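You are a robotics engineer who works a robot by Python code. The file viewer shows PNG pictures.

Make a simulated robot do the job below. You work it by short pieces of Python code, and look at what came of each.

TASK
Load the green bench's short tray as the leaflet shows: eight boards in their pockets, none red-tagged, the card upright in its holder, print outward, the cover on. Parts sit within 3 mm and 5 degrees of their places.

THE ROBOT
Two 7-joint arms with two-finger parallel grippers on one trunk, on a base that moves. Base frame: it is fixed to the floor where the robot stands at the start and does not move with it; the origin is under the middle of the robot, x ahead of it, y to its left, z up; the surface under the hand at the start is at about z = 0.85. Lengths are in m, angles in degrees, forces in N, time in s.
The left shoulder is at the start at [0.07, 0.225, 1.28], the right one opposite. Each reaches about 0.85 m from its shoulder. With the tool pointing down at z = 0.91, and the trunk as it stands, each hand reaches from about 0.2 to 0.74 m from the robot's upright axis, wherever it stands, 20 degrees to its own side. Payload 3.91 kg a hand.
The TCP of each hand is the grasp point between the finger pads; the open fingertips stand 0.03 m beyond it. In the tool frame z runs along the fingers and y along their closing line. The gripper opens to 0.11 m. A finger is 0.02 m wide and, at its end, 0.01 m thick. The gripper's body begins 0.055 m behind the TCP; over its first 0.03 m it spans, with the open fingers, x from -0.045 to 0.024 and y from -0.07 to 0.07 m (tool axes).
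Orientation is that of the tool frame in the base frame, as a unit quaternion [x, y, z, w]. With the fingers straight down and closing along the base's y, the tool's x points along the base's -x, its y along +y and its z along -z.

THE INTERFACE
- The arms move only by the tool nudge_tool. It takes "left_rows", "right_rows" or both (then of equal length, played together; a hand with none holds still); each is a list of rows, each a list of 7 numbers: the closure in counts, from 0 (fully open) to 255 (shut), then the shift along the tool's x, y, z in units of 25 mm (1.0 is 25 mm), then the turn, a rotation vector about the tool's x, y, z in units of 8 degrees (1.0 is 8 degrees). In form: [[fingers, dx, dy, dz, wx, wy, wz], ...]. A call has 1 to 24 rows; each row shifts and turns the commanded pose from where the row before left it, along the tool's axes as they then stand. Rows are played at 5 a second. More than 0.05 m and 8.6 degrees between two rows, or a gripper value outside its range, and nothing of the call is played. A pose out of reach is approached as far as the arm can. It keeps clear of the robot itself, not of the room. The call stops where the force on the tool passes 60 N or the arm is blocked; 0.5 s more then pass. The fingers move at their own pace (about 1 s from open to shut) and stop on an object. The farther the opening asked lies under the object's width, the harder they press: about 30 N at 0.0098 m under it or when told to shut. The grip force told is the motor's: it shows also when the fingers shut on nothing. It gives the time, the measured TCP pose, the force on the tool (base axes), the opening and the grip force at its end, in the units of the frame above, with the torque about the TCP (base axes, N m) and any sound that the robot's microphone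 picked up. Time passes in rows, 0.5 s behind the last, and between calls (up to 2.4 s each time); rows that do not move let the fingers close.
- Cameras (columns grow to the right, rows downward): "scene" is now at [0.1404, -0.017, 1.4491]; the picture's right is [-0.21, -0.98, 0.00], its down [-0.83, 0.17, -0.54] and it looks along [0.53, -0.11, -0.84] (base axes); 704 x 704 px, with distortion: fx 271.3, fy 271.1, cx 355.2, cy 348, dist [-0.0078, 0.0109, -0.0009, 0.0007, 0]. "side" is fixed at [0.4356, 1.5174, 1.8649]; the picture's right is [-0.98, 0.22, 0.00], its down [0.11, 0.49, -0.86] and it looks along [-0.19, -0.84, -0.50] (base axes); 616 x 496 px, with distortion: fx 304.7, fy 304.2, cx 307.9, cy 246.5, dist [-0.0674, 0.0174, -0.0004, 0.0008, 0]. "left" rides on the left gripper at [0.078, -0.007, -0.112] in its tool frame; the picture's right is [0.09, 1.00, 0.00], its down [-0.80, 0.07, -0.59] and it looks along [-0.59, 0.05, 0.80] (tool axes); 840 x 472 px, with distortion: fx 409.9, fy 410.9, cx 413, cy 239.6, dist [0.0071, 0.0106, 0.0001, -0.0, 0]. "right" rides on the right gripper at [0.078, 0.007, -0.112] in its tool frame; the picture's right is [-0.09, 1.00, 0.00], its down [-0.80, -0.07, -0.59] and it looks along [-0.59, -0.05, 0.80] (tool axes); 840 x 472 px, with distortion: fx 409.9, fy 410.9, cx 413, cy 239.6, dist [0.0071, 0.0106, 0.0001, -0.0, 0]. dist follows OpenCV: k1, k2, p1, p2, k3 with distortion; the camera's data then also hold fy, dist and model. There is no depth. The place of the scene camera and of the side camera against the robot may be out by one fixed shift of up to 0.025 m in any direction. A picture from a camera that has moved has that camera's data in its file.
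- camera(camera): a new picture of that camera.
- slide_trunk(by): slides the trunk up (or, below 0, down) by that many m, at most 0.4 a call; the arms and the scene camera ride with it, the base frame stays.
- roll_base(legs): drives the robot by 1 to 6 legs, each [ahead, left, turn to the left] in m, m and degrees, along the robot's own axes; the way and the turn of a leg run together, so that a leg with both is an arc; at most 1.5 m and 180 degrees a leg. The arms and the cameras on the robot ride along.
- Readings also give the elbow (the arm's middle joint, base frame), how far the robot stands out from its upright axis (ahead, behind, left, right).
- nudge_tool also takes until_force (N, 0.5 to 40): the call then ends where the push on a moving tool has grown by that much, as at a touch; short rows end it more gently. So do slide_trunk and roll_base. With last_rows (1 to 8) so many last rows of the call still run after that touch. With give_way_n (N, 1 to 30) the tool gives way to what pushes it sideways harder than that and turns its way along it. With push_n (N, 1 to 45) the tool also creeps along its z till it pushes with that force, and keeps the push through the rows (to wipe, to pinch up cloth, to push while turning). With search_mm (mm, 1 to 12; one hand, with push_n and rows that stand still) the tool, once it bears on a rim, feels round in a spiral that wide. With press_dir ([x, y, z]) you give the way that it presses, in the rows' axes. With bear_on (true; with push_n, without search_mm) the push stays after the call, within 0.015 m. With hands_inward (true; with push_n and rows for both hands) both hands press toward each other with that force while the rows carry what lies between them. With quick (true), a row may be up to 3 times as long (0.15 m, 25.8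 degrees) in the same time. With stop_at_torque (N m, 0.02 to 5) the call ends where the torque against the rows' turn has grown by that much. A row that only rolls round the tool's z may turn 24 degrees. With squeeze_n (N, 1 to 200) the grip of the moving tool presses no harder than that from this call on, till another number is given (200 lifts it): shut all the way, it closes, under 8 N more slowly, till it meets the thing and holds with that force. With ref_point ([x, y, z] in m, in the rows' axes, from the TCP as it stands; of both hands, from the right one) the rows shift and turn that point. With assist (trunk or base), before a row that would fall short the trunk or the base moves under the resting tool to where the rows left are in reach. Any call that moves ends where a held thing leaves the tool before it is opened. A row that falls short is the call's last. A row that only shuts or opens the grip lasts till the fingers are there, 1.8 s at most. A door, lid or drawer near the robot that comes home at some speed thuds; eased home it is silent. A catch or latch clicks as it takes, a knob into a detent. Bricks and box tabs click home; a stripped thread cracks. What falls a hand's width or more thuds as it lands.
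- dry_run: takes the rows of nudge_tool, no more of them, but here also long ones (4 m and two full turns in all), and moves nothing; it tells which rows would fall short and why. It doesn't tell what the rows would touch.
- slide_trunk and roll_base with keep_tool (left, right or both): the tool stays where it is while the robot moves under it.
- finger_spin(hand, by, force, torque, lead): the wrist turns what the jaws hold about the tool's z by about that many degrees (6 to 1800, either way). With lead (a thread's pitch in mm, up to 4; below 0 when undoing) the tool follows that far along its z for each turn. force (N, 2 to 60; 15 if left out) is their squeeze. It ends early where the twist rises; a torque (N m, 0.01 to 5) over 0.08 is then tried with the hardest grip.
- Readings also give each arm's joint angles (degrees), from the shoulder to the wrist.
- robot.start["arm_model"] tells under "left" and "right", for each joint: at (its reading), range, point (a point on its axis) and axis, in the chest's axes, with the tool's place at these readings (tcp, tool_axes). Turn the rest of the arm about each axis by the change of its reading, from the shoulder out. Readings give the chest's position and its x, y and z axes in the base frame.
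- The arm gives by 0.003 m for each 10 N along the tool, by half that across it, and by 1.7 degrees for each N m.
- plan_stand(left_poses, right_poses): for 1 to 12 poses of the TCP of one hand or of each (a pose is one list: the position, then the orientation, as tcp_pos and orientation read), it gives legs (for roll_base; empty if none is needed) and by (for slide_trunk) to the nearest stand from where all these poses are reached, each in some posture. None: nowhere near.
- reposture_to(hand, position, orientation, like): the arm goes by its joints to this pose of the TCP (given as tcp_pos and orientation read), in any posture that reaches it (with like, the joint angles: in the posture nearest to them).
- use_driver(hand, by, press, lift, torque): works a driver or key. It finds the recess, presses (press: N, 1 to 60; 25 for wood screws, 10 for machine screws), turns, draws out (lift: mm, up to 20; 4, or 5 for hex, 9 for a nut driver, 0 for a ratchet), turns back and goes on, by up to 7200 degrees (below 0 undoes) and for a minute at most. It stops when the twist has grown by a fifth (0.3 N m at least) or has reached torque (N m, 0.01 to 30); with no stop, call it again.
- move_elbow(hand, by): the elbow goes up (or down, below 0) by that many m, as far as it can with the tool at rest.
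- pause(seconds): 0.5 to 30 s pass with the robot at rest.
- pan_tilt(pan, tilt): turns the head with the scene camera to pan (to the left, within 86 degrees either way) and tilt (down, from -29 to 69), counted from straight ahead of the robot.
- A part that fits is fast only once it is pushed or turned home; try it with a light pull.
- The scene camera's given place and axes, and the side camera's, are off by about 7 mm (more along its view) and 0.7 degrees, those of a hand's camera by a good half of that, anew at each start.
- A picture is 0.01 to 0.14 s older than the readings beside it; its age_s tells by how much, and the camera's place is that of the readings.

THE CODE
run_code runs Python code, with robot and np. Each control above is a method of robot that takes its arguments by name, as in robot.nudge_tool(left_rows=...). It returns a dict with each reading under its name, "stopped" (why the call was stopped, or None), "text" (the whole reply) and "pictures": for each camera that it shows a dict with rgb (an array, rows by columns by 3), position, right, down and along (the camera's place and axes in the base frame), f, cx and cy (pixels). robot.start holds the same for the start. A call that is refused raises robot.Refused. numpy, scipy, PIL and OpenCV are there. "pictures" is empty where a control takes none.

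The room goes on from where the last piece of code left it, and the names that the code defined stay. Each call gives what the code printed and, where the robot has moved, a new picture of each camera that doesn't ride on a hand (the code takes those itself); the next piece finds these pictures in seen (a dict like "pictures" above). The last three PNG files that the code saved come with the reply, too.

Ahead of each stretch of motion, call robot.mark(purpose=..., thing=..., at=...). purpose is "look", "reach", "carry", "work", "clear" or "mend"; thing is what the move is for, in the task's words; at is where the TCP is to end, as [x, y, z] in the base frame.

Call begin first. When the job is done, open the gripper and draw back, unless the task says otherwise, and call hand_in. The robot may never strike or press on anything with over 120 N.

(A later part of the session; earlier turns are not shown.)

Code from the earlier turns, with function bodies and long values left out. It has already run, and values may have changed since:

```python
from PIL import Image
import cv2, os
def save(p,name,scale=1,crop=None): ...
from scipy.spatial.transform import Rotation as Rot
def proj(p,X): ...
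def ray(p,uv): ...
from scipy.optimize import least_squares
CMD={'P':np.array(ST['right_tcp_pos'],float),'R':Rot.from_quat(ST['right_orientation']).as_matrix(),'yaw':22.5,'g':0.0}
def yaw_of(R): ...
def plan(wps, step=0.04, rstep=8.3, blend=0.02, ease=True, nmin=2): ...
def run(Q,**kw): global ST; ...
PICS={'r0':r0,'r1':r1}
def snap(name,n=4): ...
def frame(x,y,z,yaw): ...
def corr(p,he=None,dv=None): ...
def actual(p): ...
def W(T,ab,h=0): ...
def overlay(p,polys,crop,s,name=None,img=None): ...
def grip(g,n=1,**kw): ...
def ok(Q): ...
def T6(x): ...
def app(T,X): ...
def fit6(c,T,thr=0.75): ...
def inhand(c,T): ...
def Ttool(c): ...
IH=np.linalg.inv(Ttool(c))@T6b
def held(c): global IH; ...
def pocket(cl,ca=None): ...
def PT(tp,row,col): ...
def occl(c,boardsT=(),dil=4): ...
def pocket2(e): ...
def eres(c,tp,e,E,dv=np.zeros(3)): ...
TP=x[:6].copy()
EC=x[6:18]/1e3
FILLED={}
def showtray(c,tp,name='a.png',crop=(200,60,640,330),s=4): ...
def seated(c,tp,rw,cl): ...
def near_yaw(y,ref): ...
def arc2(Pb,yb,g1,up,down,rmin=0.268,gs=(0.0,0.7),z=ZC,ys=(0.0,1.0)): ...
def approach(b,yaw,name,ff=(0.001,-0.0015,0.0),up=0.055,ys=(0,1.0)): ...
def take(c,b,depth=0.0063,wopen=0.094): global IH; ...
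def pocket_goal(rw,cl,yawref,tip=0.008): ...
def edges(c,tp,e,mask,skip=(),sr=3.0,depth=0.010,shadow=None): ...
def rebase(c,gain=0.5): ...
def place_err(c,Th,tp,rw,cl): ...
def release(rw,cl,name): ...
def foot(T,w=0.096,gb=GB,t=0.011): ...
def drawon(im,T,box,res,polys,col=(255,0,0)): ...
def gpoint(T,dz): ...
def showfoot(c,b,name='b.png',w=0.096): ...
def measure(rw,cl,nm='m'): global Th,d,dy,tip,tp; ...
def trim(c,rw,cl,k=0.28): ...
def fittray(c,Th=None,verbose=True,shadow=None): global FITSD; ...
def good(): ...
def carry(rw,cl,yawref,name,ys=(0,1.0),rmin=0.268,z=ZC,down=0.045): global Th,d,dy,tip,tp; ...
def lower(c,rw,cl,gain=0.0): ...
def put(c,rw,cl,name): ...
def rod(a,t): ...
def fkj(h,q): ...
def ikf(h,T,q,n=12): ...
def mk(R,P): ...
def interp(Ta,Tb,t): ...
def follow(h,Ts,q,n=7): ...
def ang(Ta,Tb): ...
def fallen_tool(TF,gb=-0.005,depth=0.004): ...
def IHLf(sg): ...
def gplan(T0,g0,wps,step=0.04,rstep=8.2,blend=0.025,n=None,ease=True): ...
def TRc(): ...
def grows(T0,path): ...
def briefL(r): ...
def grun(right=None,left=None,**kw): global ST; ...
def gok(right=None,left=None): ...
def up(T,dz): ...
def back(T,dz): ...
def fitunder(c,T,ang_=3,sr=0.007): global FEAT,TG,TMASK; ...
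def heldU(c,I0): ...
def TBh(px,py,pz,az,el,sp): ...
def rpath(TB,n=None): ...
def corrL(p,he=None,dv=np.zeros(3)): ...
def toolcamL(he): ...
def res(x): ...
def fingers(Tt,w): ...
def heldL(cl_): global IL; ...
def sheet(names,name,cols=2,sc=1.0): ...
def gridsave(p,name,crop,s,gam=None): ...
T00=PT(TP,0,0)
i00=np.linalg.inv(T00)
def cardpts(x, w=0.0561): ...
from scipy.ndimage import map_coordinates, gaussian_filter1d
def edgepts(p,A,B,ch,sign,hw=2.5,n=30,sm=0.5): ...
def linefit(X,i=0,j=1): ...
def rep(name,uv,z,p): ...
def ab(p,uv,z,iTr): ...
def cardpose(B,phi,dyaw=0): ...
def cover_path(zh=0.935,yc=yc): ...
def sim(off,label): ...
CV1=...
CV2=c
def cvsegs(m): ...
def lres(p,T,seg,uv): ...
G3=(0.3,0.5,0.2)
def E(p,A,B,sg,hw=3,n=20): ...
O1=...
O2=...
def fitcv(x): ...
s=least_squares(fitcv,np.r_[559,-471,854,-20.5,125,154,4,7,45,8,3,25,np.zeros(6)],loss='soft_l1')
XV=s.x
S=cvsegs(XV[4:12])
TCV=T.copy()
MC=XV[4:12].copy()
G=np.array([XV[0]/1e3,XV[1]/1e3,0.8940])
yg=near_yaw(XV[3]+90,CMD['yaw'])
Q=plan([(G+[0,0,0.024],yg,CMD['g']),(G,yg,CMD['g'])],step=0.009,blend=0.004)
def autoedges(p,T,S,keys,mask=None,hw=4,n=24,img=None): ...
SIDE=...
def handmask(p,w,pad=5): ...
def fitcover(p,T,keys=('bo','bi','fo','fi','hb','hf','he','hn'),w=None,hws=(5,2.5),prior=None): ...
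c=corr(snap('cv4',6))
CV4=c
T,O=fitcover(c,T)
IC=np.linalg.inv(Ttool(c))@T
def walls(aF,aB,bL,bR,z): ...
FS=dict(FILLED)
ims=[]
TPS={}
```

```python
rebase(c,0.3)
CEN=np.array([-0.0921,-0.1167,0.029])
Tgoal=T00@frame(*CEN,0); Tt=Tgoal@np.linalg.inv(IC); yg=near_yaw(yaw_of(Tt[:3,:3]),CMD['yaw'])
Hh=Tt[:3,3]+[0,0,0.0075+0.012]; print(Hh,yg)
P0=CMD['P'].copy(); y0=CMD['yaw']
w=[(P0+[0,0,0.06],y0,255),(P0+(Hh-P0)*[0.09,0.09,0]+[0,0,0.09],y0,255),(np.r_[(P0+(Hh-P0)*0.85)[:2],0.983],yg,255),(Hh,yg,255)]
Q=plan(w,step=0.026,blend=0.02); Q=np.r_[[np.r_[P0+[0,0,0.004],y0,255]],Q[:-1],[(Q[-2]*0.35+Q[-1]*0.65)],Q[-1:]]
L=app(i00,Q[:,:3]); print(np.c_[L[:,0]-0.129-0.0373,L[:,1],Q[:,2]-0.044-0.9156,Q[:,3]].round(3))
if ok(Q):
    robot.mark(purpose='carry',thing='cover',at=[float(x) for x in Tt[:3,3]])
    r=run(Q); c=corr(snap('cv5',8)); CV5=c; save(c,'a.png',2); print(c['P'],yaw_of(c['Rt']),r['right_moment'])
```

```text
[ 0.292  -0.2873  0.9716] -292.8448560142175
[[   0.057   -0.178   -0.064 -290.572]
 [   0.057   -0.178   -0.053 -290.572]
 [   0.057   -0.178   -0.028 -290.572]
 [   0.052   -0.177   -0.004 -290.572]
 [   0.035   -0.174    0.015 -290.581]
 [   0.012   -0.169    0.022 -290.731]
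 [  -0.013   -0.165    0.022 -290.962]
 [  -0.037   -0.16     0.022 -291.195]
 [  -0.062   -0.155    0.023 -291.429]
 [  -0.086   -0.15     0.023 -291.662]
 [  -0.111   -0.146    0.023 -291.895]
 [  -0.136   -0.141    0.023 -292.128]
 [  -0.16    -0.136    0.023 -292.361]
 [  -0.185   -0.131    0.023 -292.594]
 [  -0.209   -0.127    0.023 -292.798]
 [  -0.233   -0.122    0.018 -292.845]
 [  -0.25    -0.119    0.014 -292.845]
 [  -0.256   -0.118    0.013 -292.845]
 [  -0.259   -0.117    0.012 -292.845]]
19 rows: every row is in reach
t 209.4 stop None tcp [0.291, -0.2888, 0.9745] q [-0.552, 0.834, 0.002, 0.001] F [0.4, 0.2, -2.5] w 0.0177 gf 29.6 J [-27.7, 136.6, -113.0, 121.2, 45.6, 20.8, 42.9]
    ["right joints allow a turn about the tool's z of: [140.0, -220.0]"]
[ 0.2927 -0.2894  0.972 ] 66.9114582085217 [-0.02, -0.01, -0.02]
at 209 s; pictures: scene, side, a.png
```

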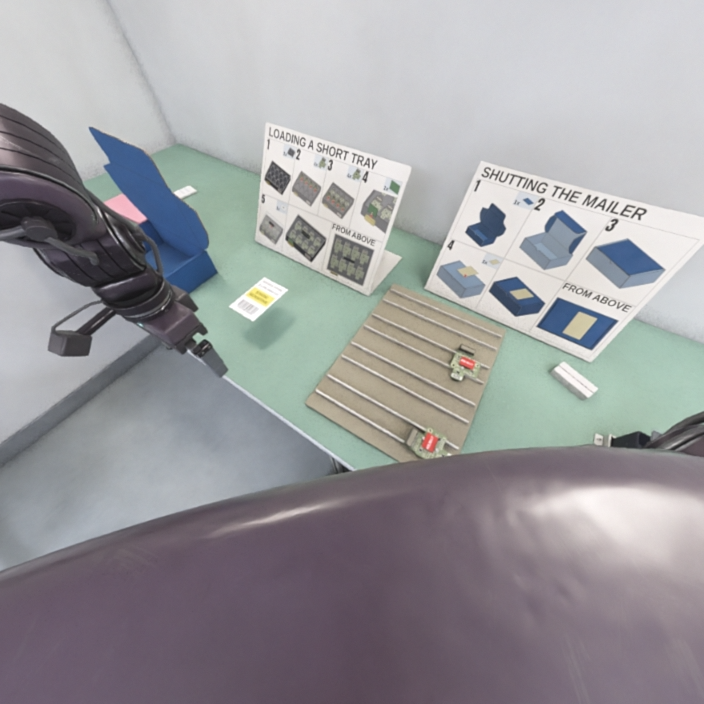

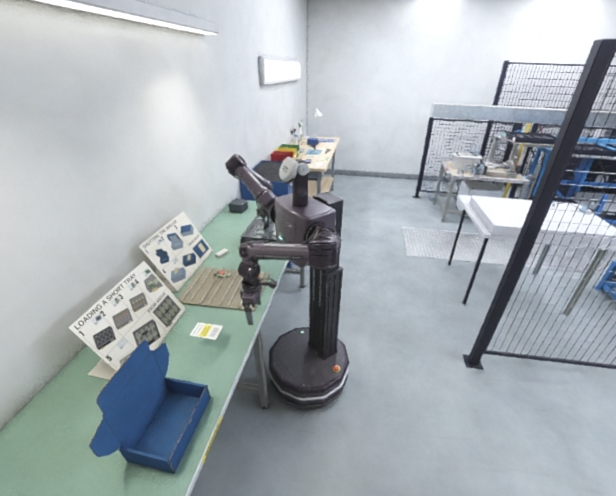

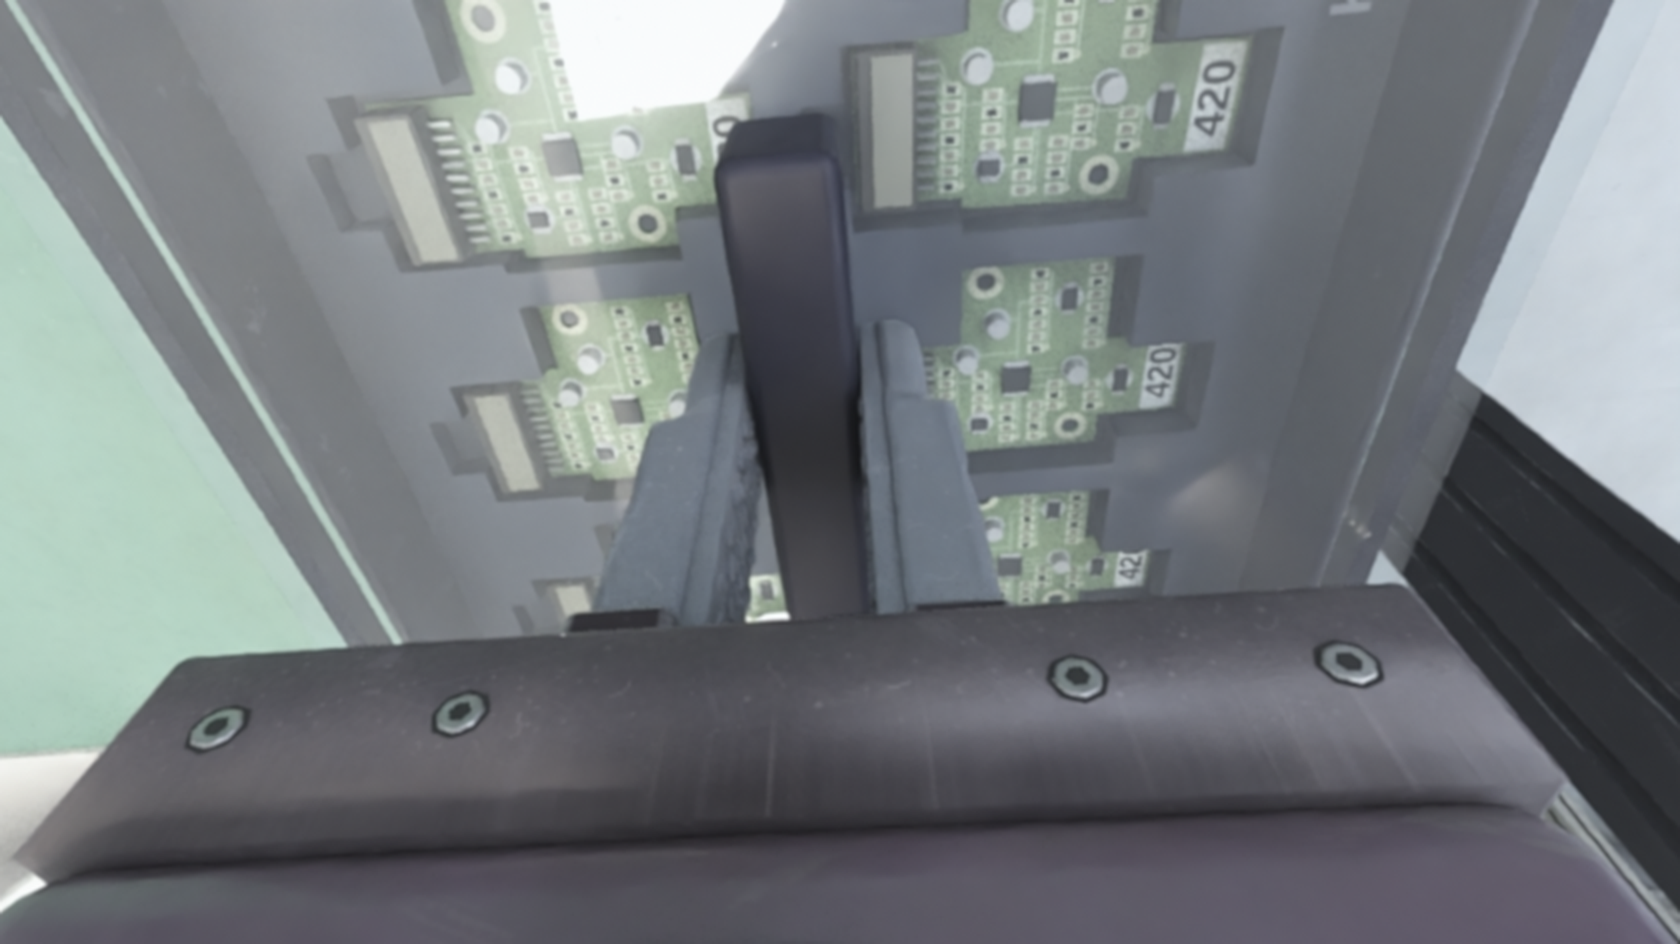

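```python
def covmask(p,Tc):
    m=handmask(p,p['w']); La,Lb,t,h,hl,hw,z0,z1=MC
    X=np.array([[a,b,z] for a in (-hw-1,hw+1) for b in (-hl-1,hl+1) for z in (z0-1,z1+1)])/1e3
    cv2.fillConvexPoly(m,cv2.convexHull(proj(p,app(Tc,X)).round().astype(np.int32)),1)
    g=p['rgb'].min(2)>235; g=cv2.morphologyEx(g.astype(np.uint8),cv2.MORPH_OPEN,np.ones((7,7),np.uint8))
    return cv2.dilate(m|g,np.ones((7,7),np.uint8))
def fittray6(p,Tc,show=None):
    m=covmask(p,Tc); best=None; Rp=T00[:3,:3]
    for da in (0,-2,2):
        for db in (0,-2,2):
            t=TP.copy(); t[:2]+=(Rp@[da,db,0])[:2]; E_=edges(p,t,EC,m,skip=FILLED.keys(),sr=3.5)
            if best is None or len(E_)>best[0]: best=(len(E_),t,E_)
    t=best[1]; E_=best[2]
    for it in range(3):
        s=least_squares(lambda x:np.r_[eres(p,np.r_[x,TP[4:6]],EC,E_)/0.4,(x[2]-TP[2])/2,(x[3]-TP[3])/0.4,(x[:2]-TP[:2])/5],t[:4],loss='soft_l1'); t[:4]=s.x
        E_=edges(p,t,EC,m,skip=FILLED.keys(),sr=2.5)
    pk,_=pocket2(EC); Tc0=PT(t,0,0)@frame(*CEN,0); iC=np.linalg.inv(Tc0)
    X=np.array([app(iC@PT(t,rw,cl),np.r_[pk[i]*(1-f)+pk[(i+1)%12]*f,0]) for rw,cl,i,f,u,n in E_]); U=np.array([q[4] for q in E_]); N=np.array([q[5] for q in E_])
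    S={'wb':([125.4,-80,-29],[125.4,120,-29]),'wf':([-125.4,-80,-29],[-125.4,120,-29])}; SIDE.update(wb=(-1,0,0),wf=(1,0,0))
    O=autoedges(p,Tc0,S,S.keys(),m,3)
    def res(x):
        T=Tc0@T6(x); return np.r_[np.sum((proj(p,app(T,X))-U)*N,1)/0.4,np.concatenate([lres(p,T,S[k],uv)/0.6 for k,uv in O.items()] or [[]]),x[3:5]/0.004]
    s=least_squares(res,np.zeros(6),loss='soft_l1',x_scale=[1e-3]*3+[1e-2]*3); T=Tc0@T6(s.x)
    sd=np.sqrt(np.diag(np.linalg.inv(s.jac.T@s.jac)))
    print('tray',t[:4].round(2),'n',len(E_),{k:(len(v),round(float(lres(p,T,S[k],v).mean()),2)) for k,v in O.items()},'rms',round(0.4*np.sqrt(np.mean(s.fun**2)),2),'6dof',(s.x[:3]*1e3).round(2),np.degrees(s.x[3:]).round(2),'sd',(sd[:3]*1e3).round(2),np.degrees(sd[3:]).round(2))
    if show:
        Tt=T@frame(*(-CEN),0); big=np.clip((p['rgb'].astype(float)-70)*2.2,0,255).astype(np.uint8)
        im=overlay(p,[(W(Tt@frame(-rw*TP[4]/1e3,-cl*TP[5]/1e3,0,0),pk),(255,0,0)) for rw in (0,1) for cl in range(3)]+[(app(T,walls(-125.4,125.4,155,-100,-29)),(255,0,0)),(app(T,walls(-129.3,129.3,159,-100,0)),(0,255,255)),(app(Tc,walls(-MC[0],MC[0],MC[1],-100,0)),(255,255,0))],(0,0,840,340),2,None,big)
        for u in U: cv2.circle(im,tuple(((u+0.5)*2-0.5).round().astype(int)),1,(0,0,255),-1)
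        save(im,show)
    return T,Tc0
def heldC(p):
    global IC
    T,O=fitcover(p,Ttool(p)@IC,keys=('bo','fo','bi','hb','hf','hn'),hws=(3,2)); I=np.linalg.inv(Ttool(p))@T
    D=np.linalg.inv(IC0)@I; print('cover shift in hand',(D[:3,3]*1e3).round(2),Rot.from_matrix(D[:3,:3]).as_rotvec(degrees=True).round(2)); return T,I
IC0=IC.copy()
Tc,I=heldC(c)
Tg,Tg0=fittray6(c,Tc,'a.png')
for A_ in (Tg,Tg0):
    for B_ in (Tc,Ttool(c)@IC0):
        D=np.linalg.inv(A_)@B_; print('cover in tray',(D[:3,3]*1e3).round(2),Rot.from_matrix(D[:3,:3]).as_rotvec(degrees=True).round(2))
gridsave(CV4,'b.png',(340,40,460,130),10); gridsave(c,'c.png',(340,40,460,130),10,0.6)
```

```text
{'bo': (32, 0.04), 'fo': (21, 0.03), 'bi': (38, -0.06), 'hb': (29, 0.22), 'hf': (16, -0.42), 'hn': (72, 0.03)}
cover shift in hand [ 0.01 -0.08 -0.  ] [-0.03  0.05 -0.01]
tray [ 423.35 -216.9   885.81  -22.93] n 131 {'wb': (40, -0.16), 'wf': (22, 0.15)} rms 0.25 6dof [ 0.31  0.19 -0.26] [-0.19  0.33  0.1 ] sd [0.09 0.05 0.06] [0.06 0.06 0.03]
cover in tray [-0.39 -0.78 20.97] [ 0.42 -0.2  -0.22]
cover in tray [-0.4  -0.7  20.97] [ 0.44 -0.25 -0.2 ]
cover in tray [ 0.04 -0.52 20.71] [ 0.23  0.12 -0.12]
cover in tray [ 0.04 -0.44 20.71] [ 0.25  0.07 -0.11]
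at 209 s; pictures: a.png, b.png, c.png
```

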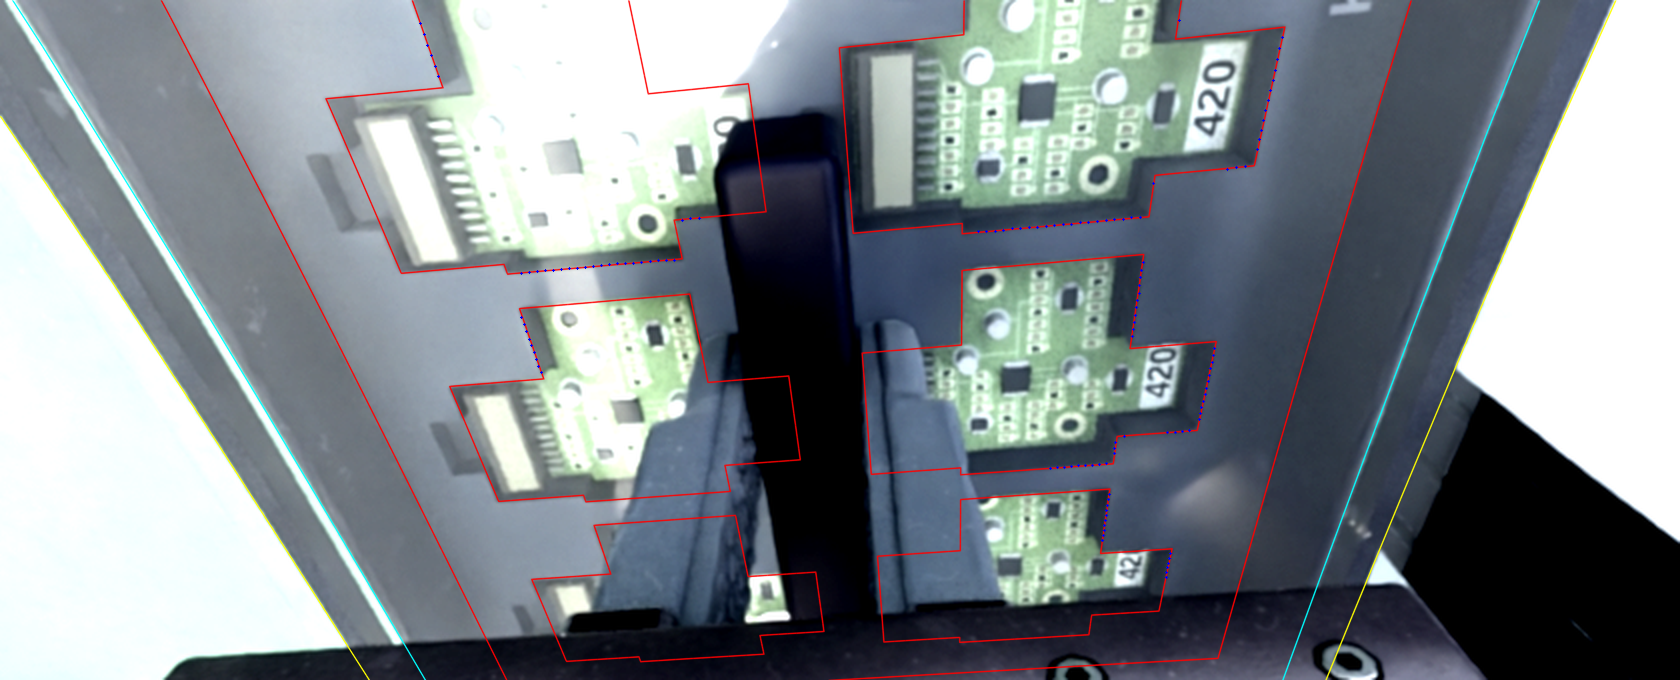

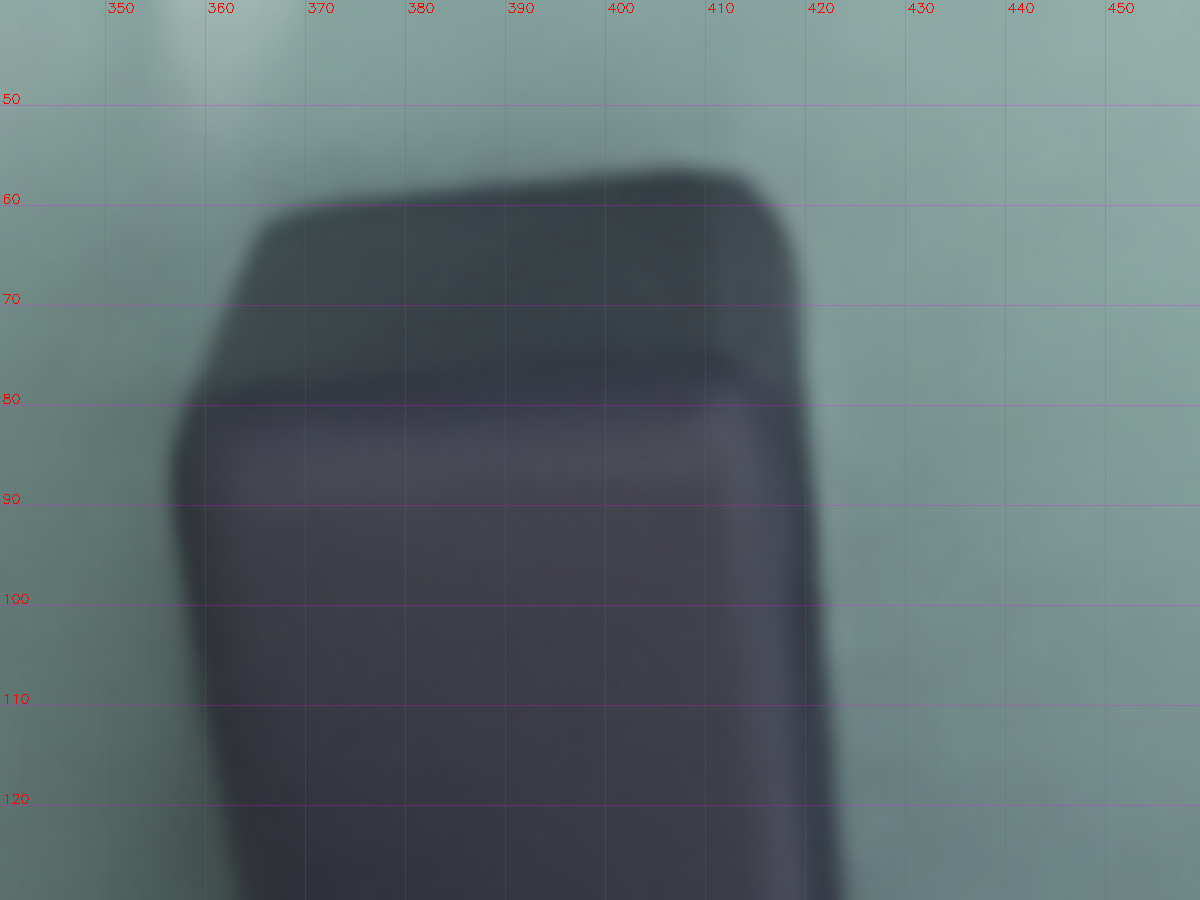

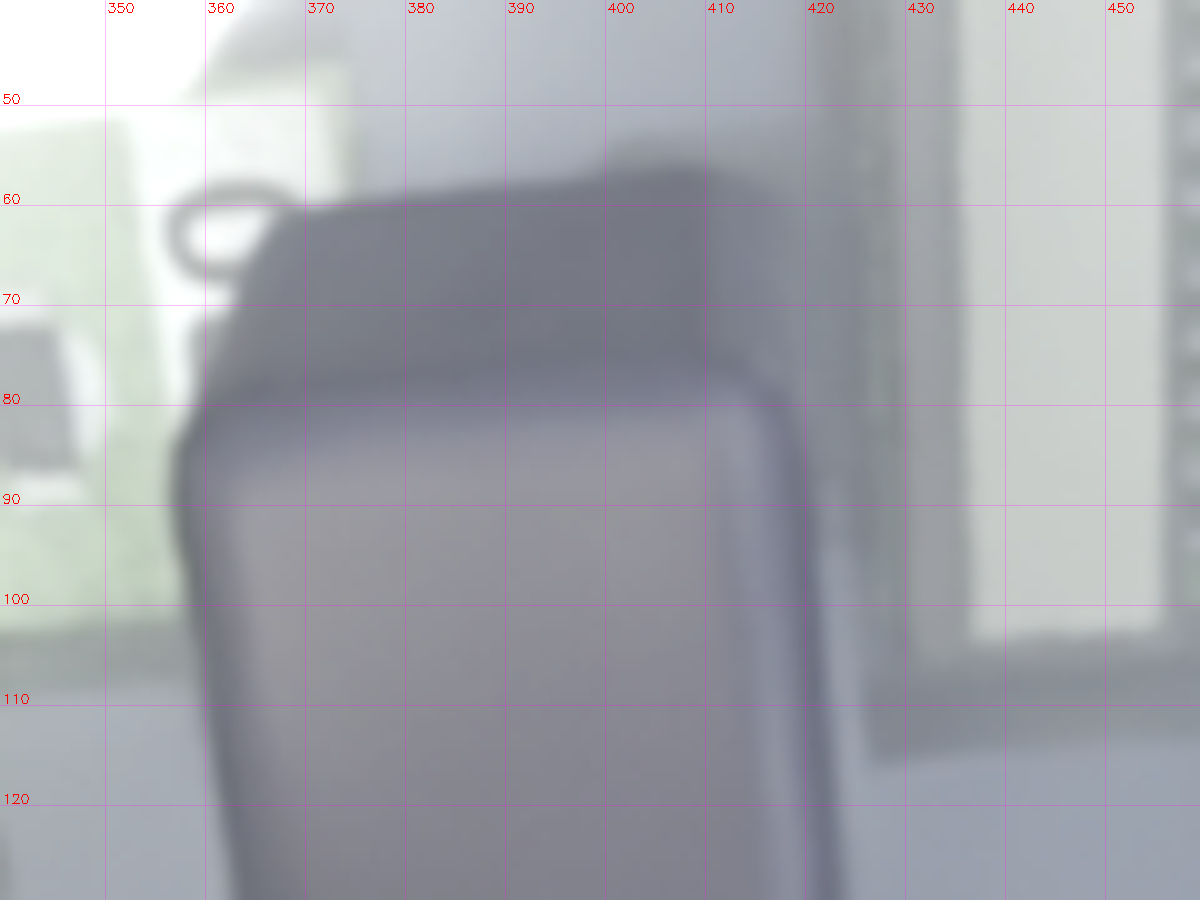

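```python
def covrel(c,show=None):
    Tc=Ttool(c)@IC0; Tg,Tg0=fittray6(c,Tc,show); Tm=interp(Tg,Tg0,0.4); D=np.linalg.inv(Tm)@Tc
    print('cover in tray',(D[:3,3]*1e3).round(2),Rot.from_matrix(D[:3,:3]).as_rotvec(degrees=True).round(2)); return Tm,D
Tm=interp(Tg,Tg0,0.4)
CMD['P']=c['P'].copy(); CMD['R']=c['Rt'].copy(); T0=TRc()
T1=Tm@frame(0,0,0.0075+0.0025,0)@np.linalg.inv(IC0)
pth=[(interp(T0,T1,t),255) for t in (0.4,0.8,1.0)]
r=grun(pth,None); c=corr(snap('cv6',8)); CV6=c; heldC(c); Tm,D=covrel(c,'a.png'); print(r['right_moment'])
```

```text
t 210.4 stop None tcp [0.2924, -0.2884, 0.9623] q [-0.555, 0.832, -0.002, -0.001] F [-0.6, 0.2, -3.1] w 0.0177 gf 29.8 J [-27.7, 135.4, -111.6, 121.5, 44.5, 18.6, 42.2]
    ["right joints allow a turn about the tool's z of: [140.0, -220.0]"]
{'bo': (31, -0.03), 'fo': (22, 0.02), 'hb': (29, 0.21), 'hf': (16, -0.46), 'hn': (72, -0.04)}
cover shift in hand [ 0.   -0.03  0.03] [0.07 0.04 0.03]
tray [ 423.65 -215.75  885.94  -22.78] n 119 {'wb': (27, -0.09), 'wf': (10, 0.19)} rms 0.28 6dof [ 0.3   0.16 -0.17] [-0.19  0.29  0.09] sd [0.09 0.05 0.06] [0.06 0.06 0.03]
cover in tray [-0.56  0.88  9.88] [-0.03 -0.35  0.29]
[-0.02, -0.01, 0.0]
at 210 s; pictures: scene, side, a.png
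```

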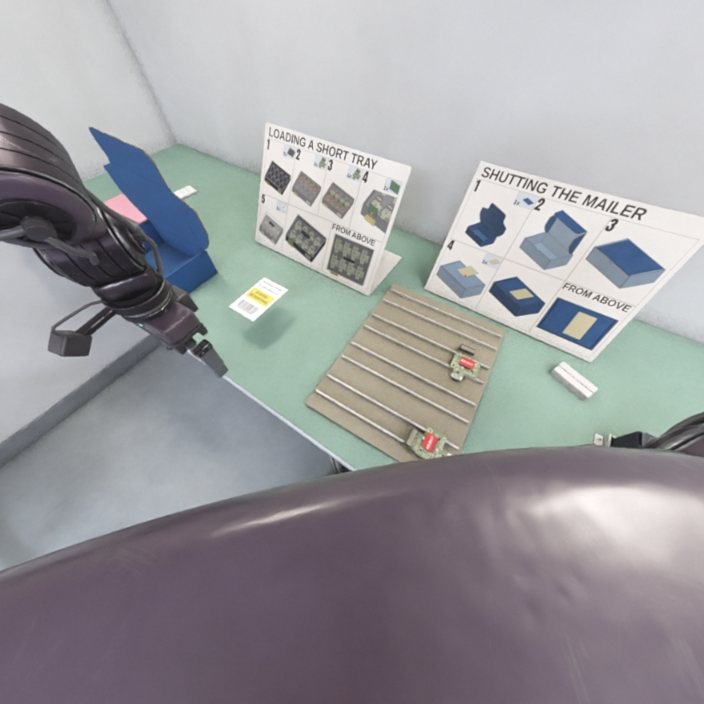

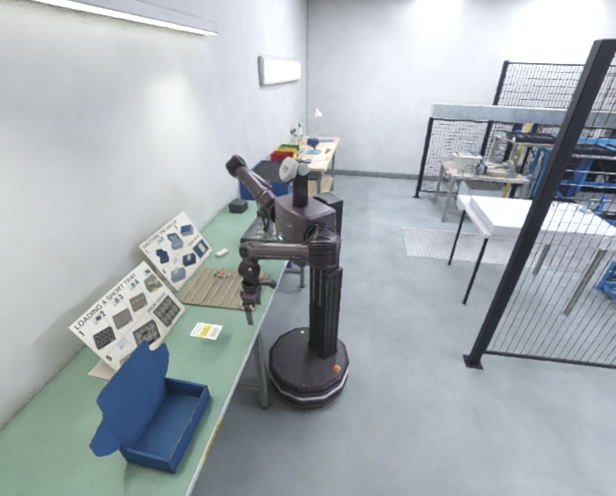

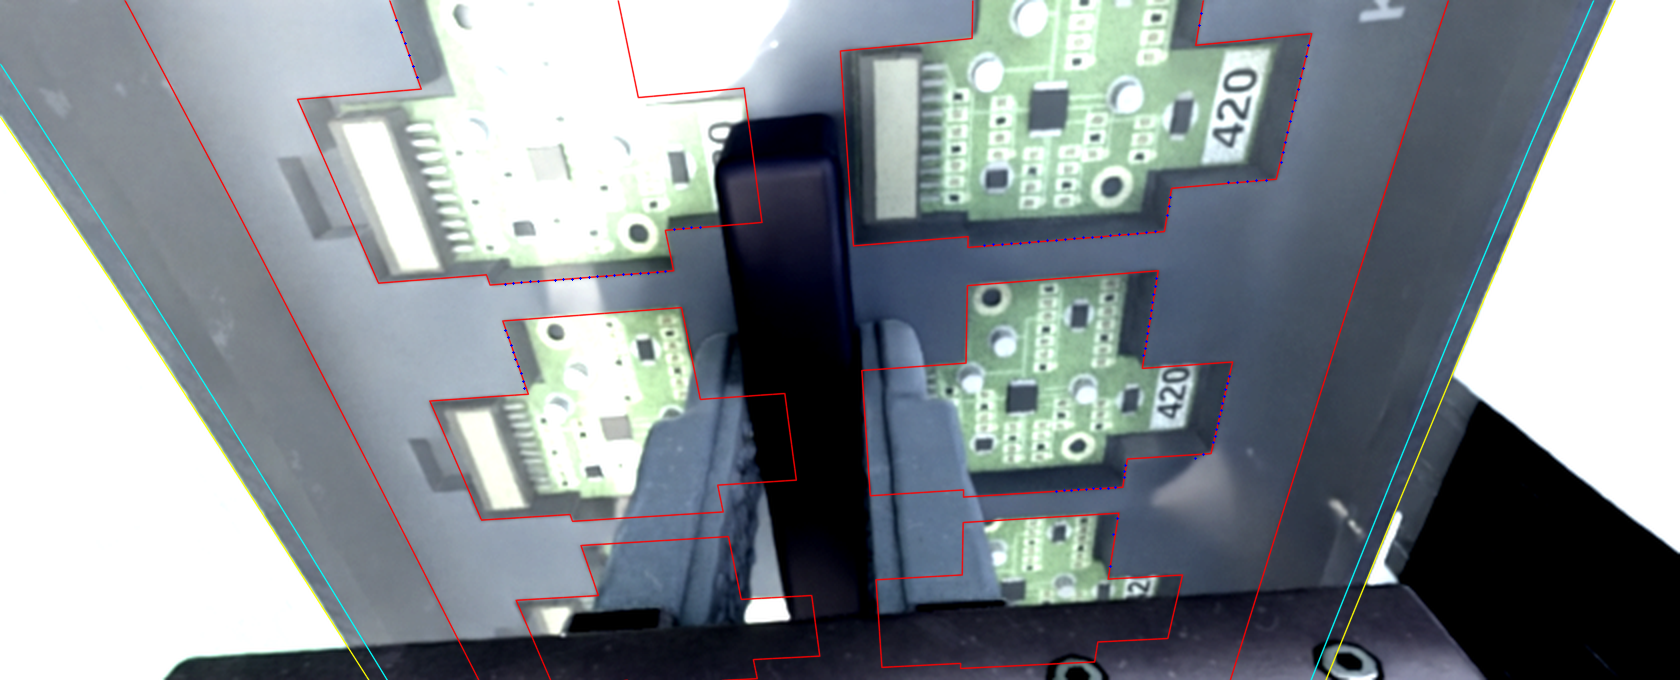

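```python
CMD['P']=c['P'].copy(); CMD['R']=c['Rt'].copy(); T0=TRc()
Tal=interp(T0,Tm@frame(0,0,D[2,3],0)@np.linalg.inv(IC0),0.7)
pth=[(up(Tal,-z/1e3),255) for z in (0.5,1.5,3,4.5,6.5,8.5,10,11.5,13)]
r=grun(pth,None,until_force=5.5); c=corr(snap('cv7',8)); CV7=c; heldC(c); Tm,D=covrel(c,'a.png'); print(r['right_moment'])
```

```text
t 212.7 stop stopped in row 9 (right hand): the force on the tool changed by as much as was asked; the commanded pose now lies on the row's line, as far along as the tool got tcp [0.2929, -0.2885, 0.9532] q [-0.553, 0.833, 0.0, -0.001] F [-0.3, 0.8, -3.8] w 0.0177 gf 30.5 J [-28.5, 133.6, -110.3, 120.7, 44.5, 17.5, 42.9]
    ["right joints allow a turn about the tool's z of: [140.0, -220.0]", "stopped in row 9 (right hand): the force on the tool changed by as much as was asked; the commanded pose now lies on the row's line, as far along as the tool got"]
{'bo': (30, -0.04), 'fo': (28, 0.23), 'hb': (30, -0.05), 'hf': (16, 0.08), 'hn': (71, -0.11)}
cover shift in hand [-0.31 -0.33  2.45] [1.21 0.07 0.16]
tray [ 424.34 -214.91  885.92  -22.9 ] n 106 {'wb': (3, -0.72), 'wf': (4, 0.18)} rms 0.18 6dof [-0.09 -0.03 -0.01] [ 0.07 -0.09 -0.03] sd [0.11 0.06 0.07] [0.07 0.1  0.04]
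cover in tray [-0.04  0.62  0.36] [ 0.16 -0.03  0.07]
[0.01, -0.01, -0.02]
at 213 s; pictures: scene, side, a.png
```

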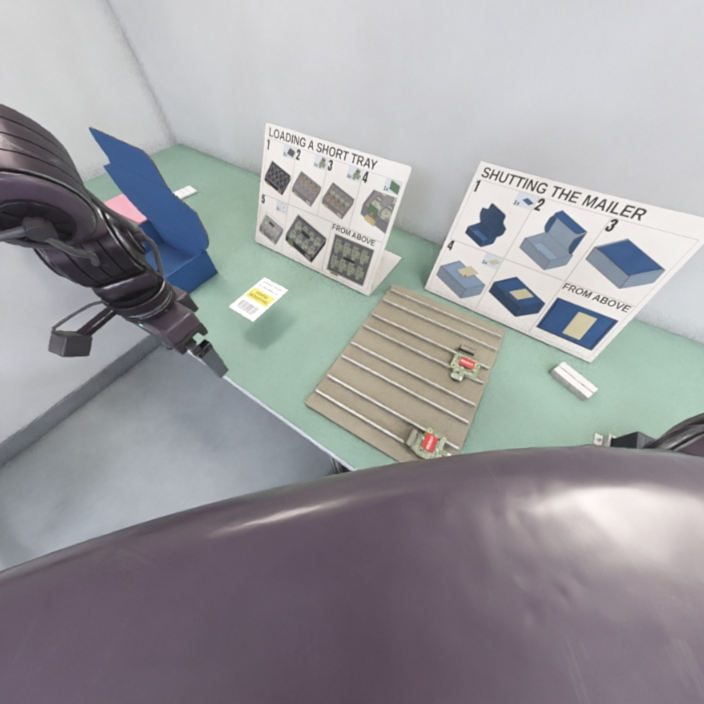

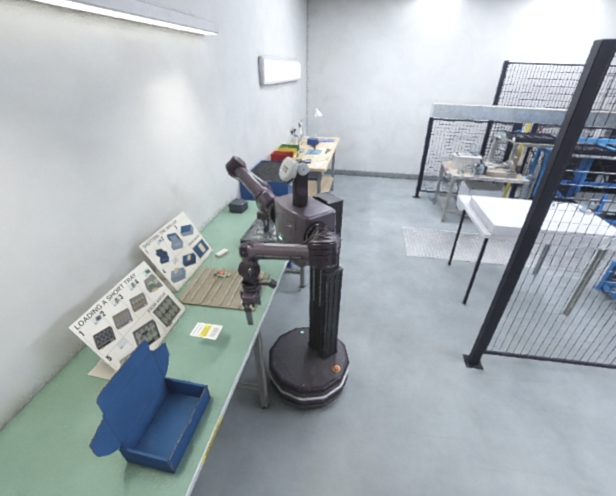

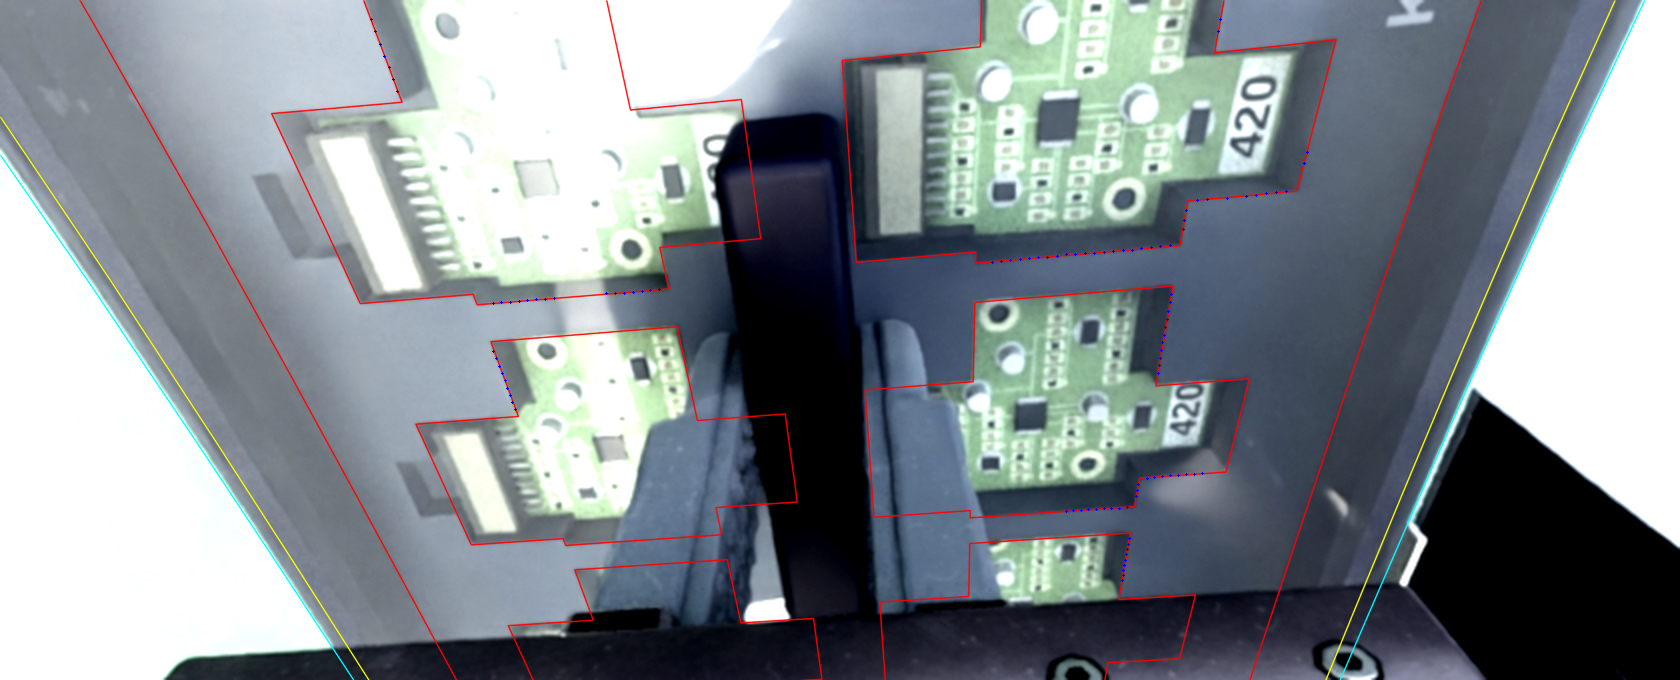

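```python
def cmp(ps,crop,s,lo=60,k=3.0):
    return np.hstack([np.array(Image.fromarray(np.clip((p['rgb'].astype(float)-lo)*k,0,255).astype(np.uint8)).crop(crop).resize(((crop[2]-crop[0])*s,(crop[3]-crop[1])*s),Image.BICUBIC)) for p in ps])
save(cmp([CV6,CV7],(345,45,435,135),9,20,3),'a.png')
S=cvsegs(MC)
def ov(p,crop,s):
    Tc=Ttool(p)@IC0; big=np.clip((p['rgb'].astype(float)-80)*4,0,255).astype(np.uint8)
    return overlay(p,[(app(Tc,np.array(S[k])/1e3*[1,0.45,1]),(255,0,0)) for k in ('bo','bi','fo','fi')],crop,s,None,big)
save(np.hstack([ov(CV6,(660,0,840,310),4),ov(CV7,(660,0,840,310),4)]),'b.png')
save(np.hstack([ov(CV6,(0,0,220,330),4),ov(CV7,(0,0,220,330),4)]),'c.png')
for p in (CV4,CV5,CV6,CV7):
    a=edgepts(p,(374,59.7),(396,57.8),G3,-1,hw=2,n=10); b=edgepts(p,(357,92),(368,160),G3,1,hw=3,n=20); t=edgepts(p,(370,80.5),(405,78),(0,0,1),1,hw=4,n=10,sm=1)
    print(a.mean(0).round(2),b.mean(0).round(2),t.mean(0).round(2))
```

```text
[384.97  58.4 ] [362.57 125.99] [387.66  81.55]
[384.97  58.36] [362.42 126.01] [387.63  81.09]
[384.97  58.37] [362.46 126.01] [387.59  80.58]
[384.97  58.37] [362.59 125.98] [387.67  81.67]
at 213 s; pictures: a.png, b.png, c.png
```

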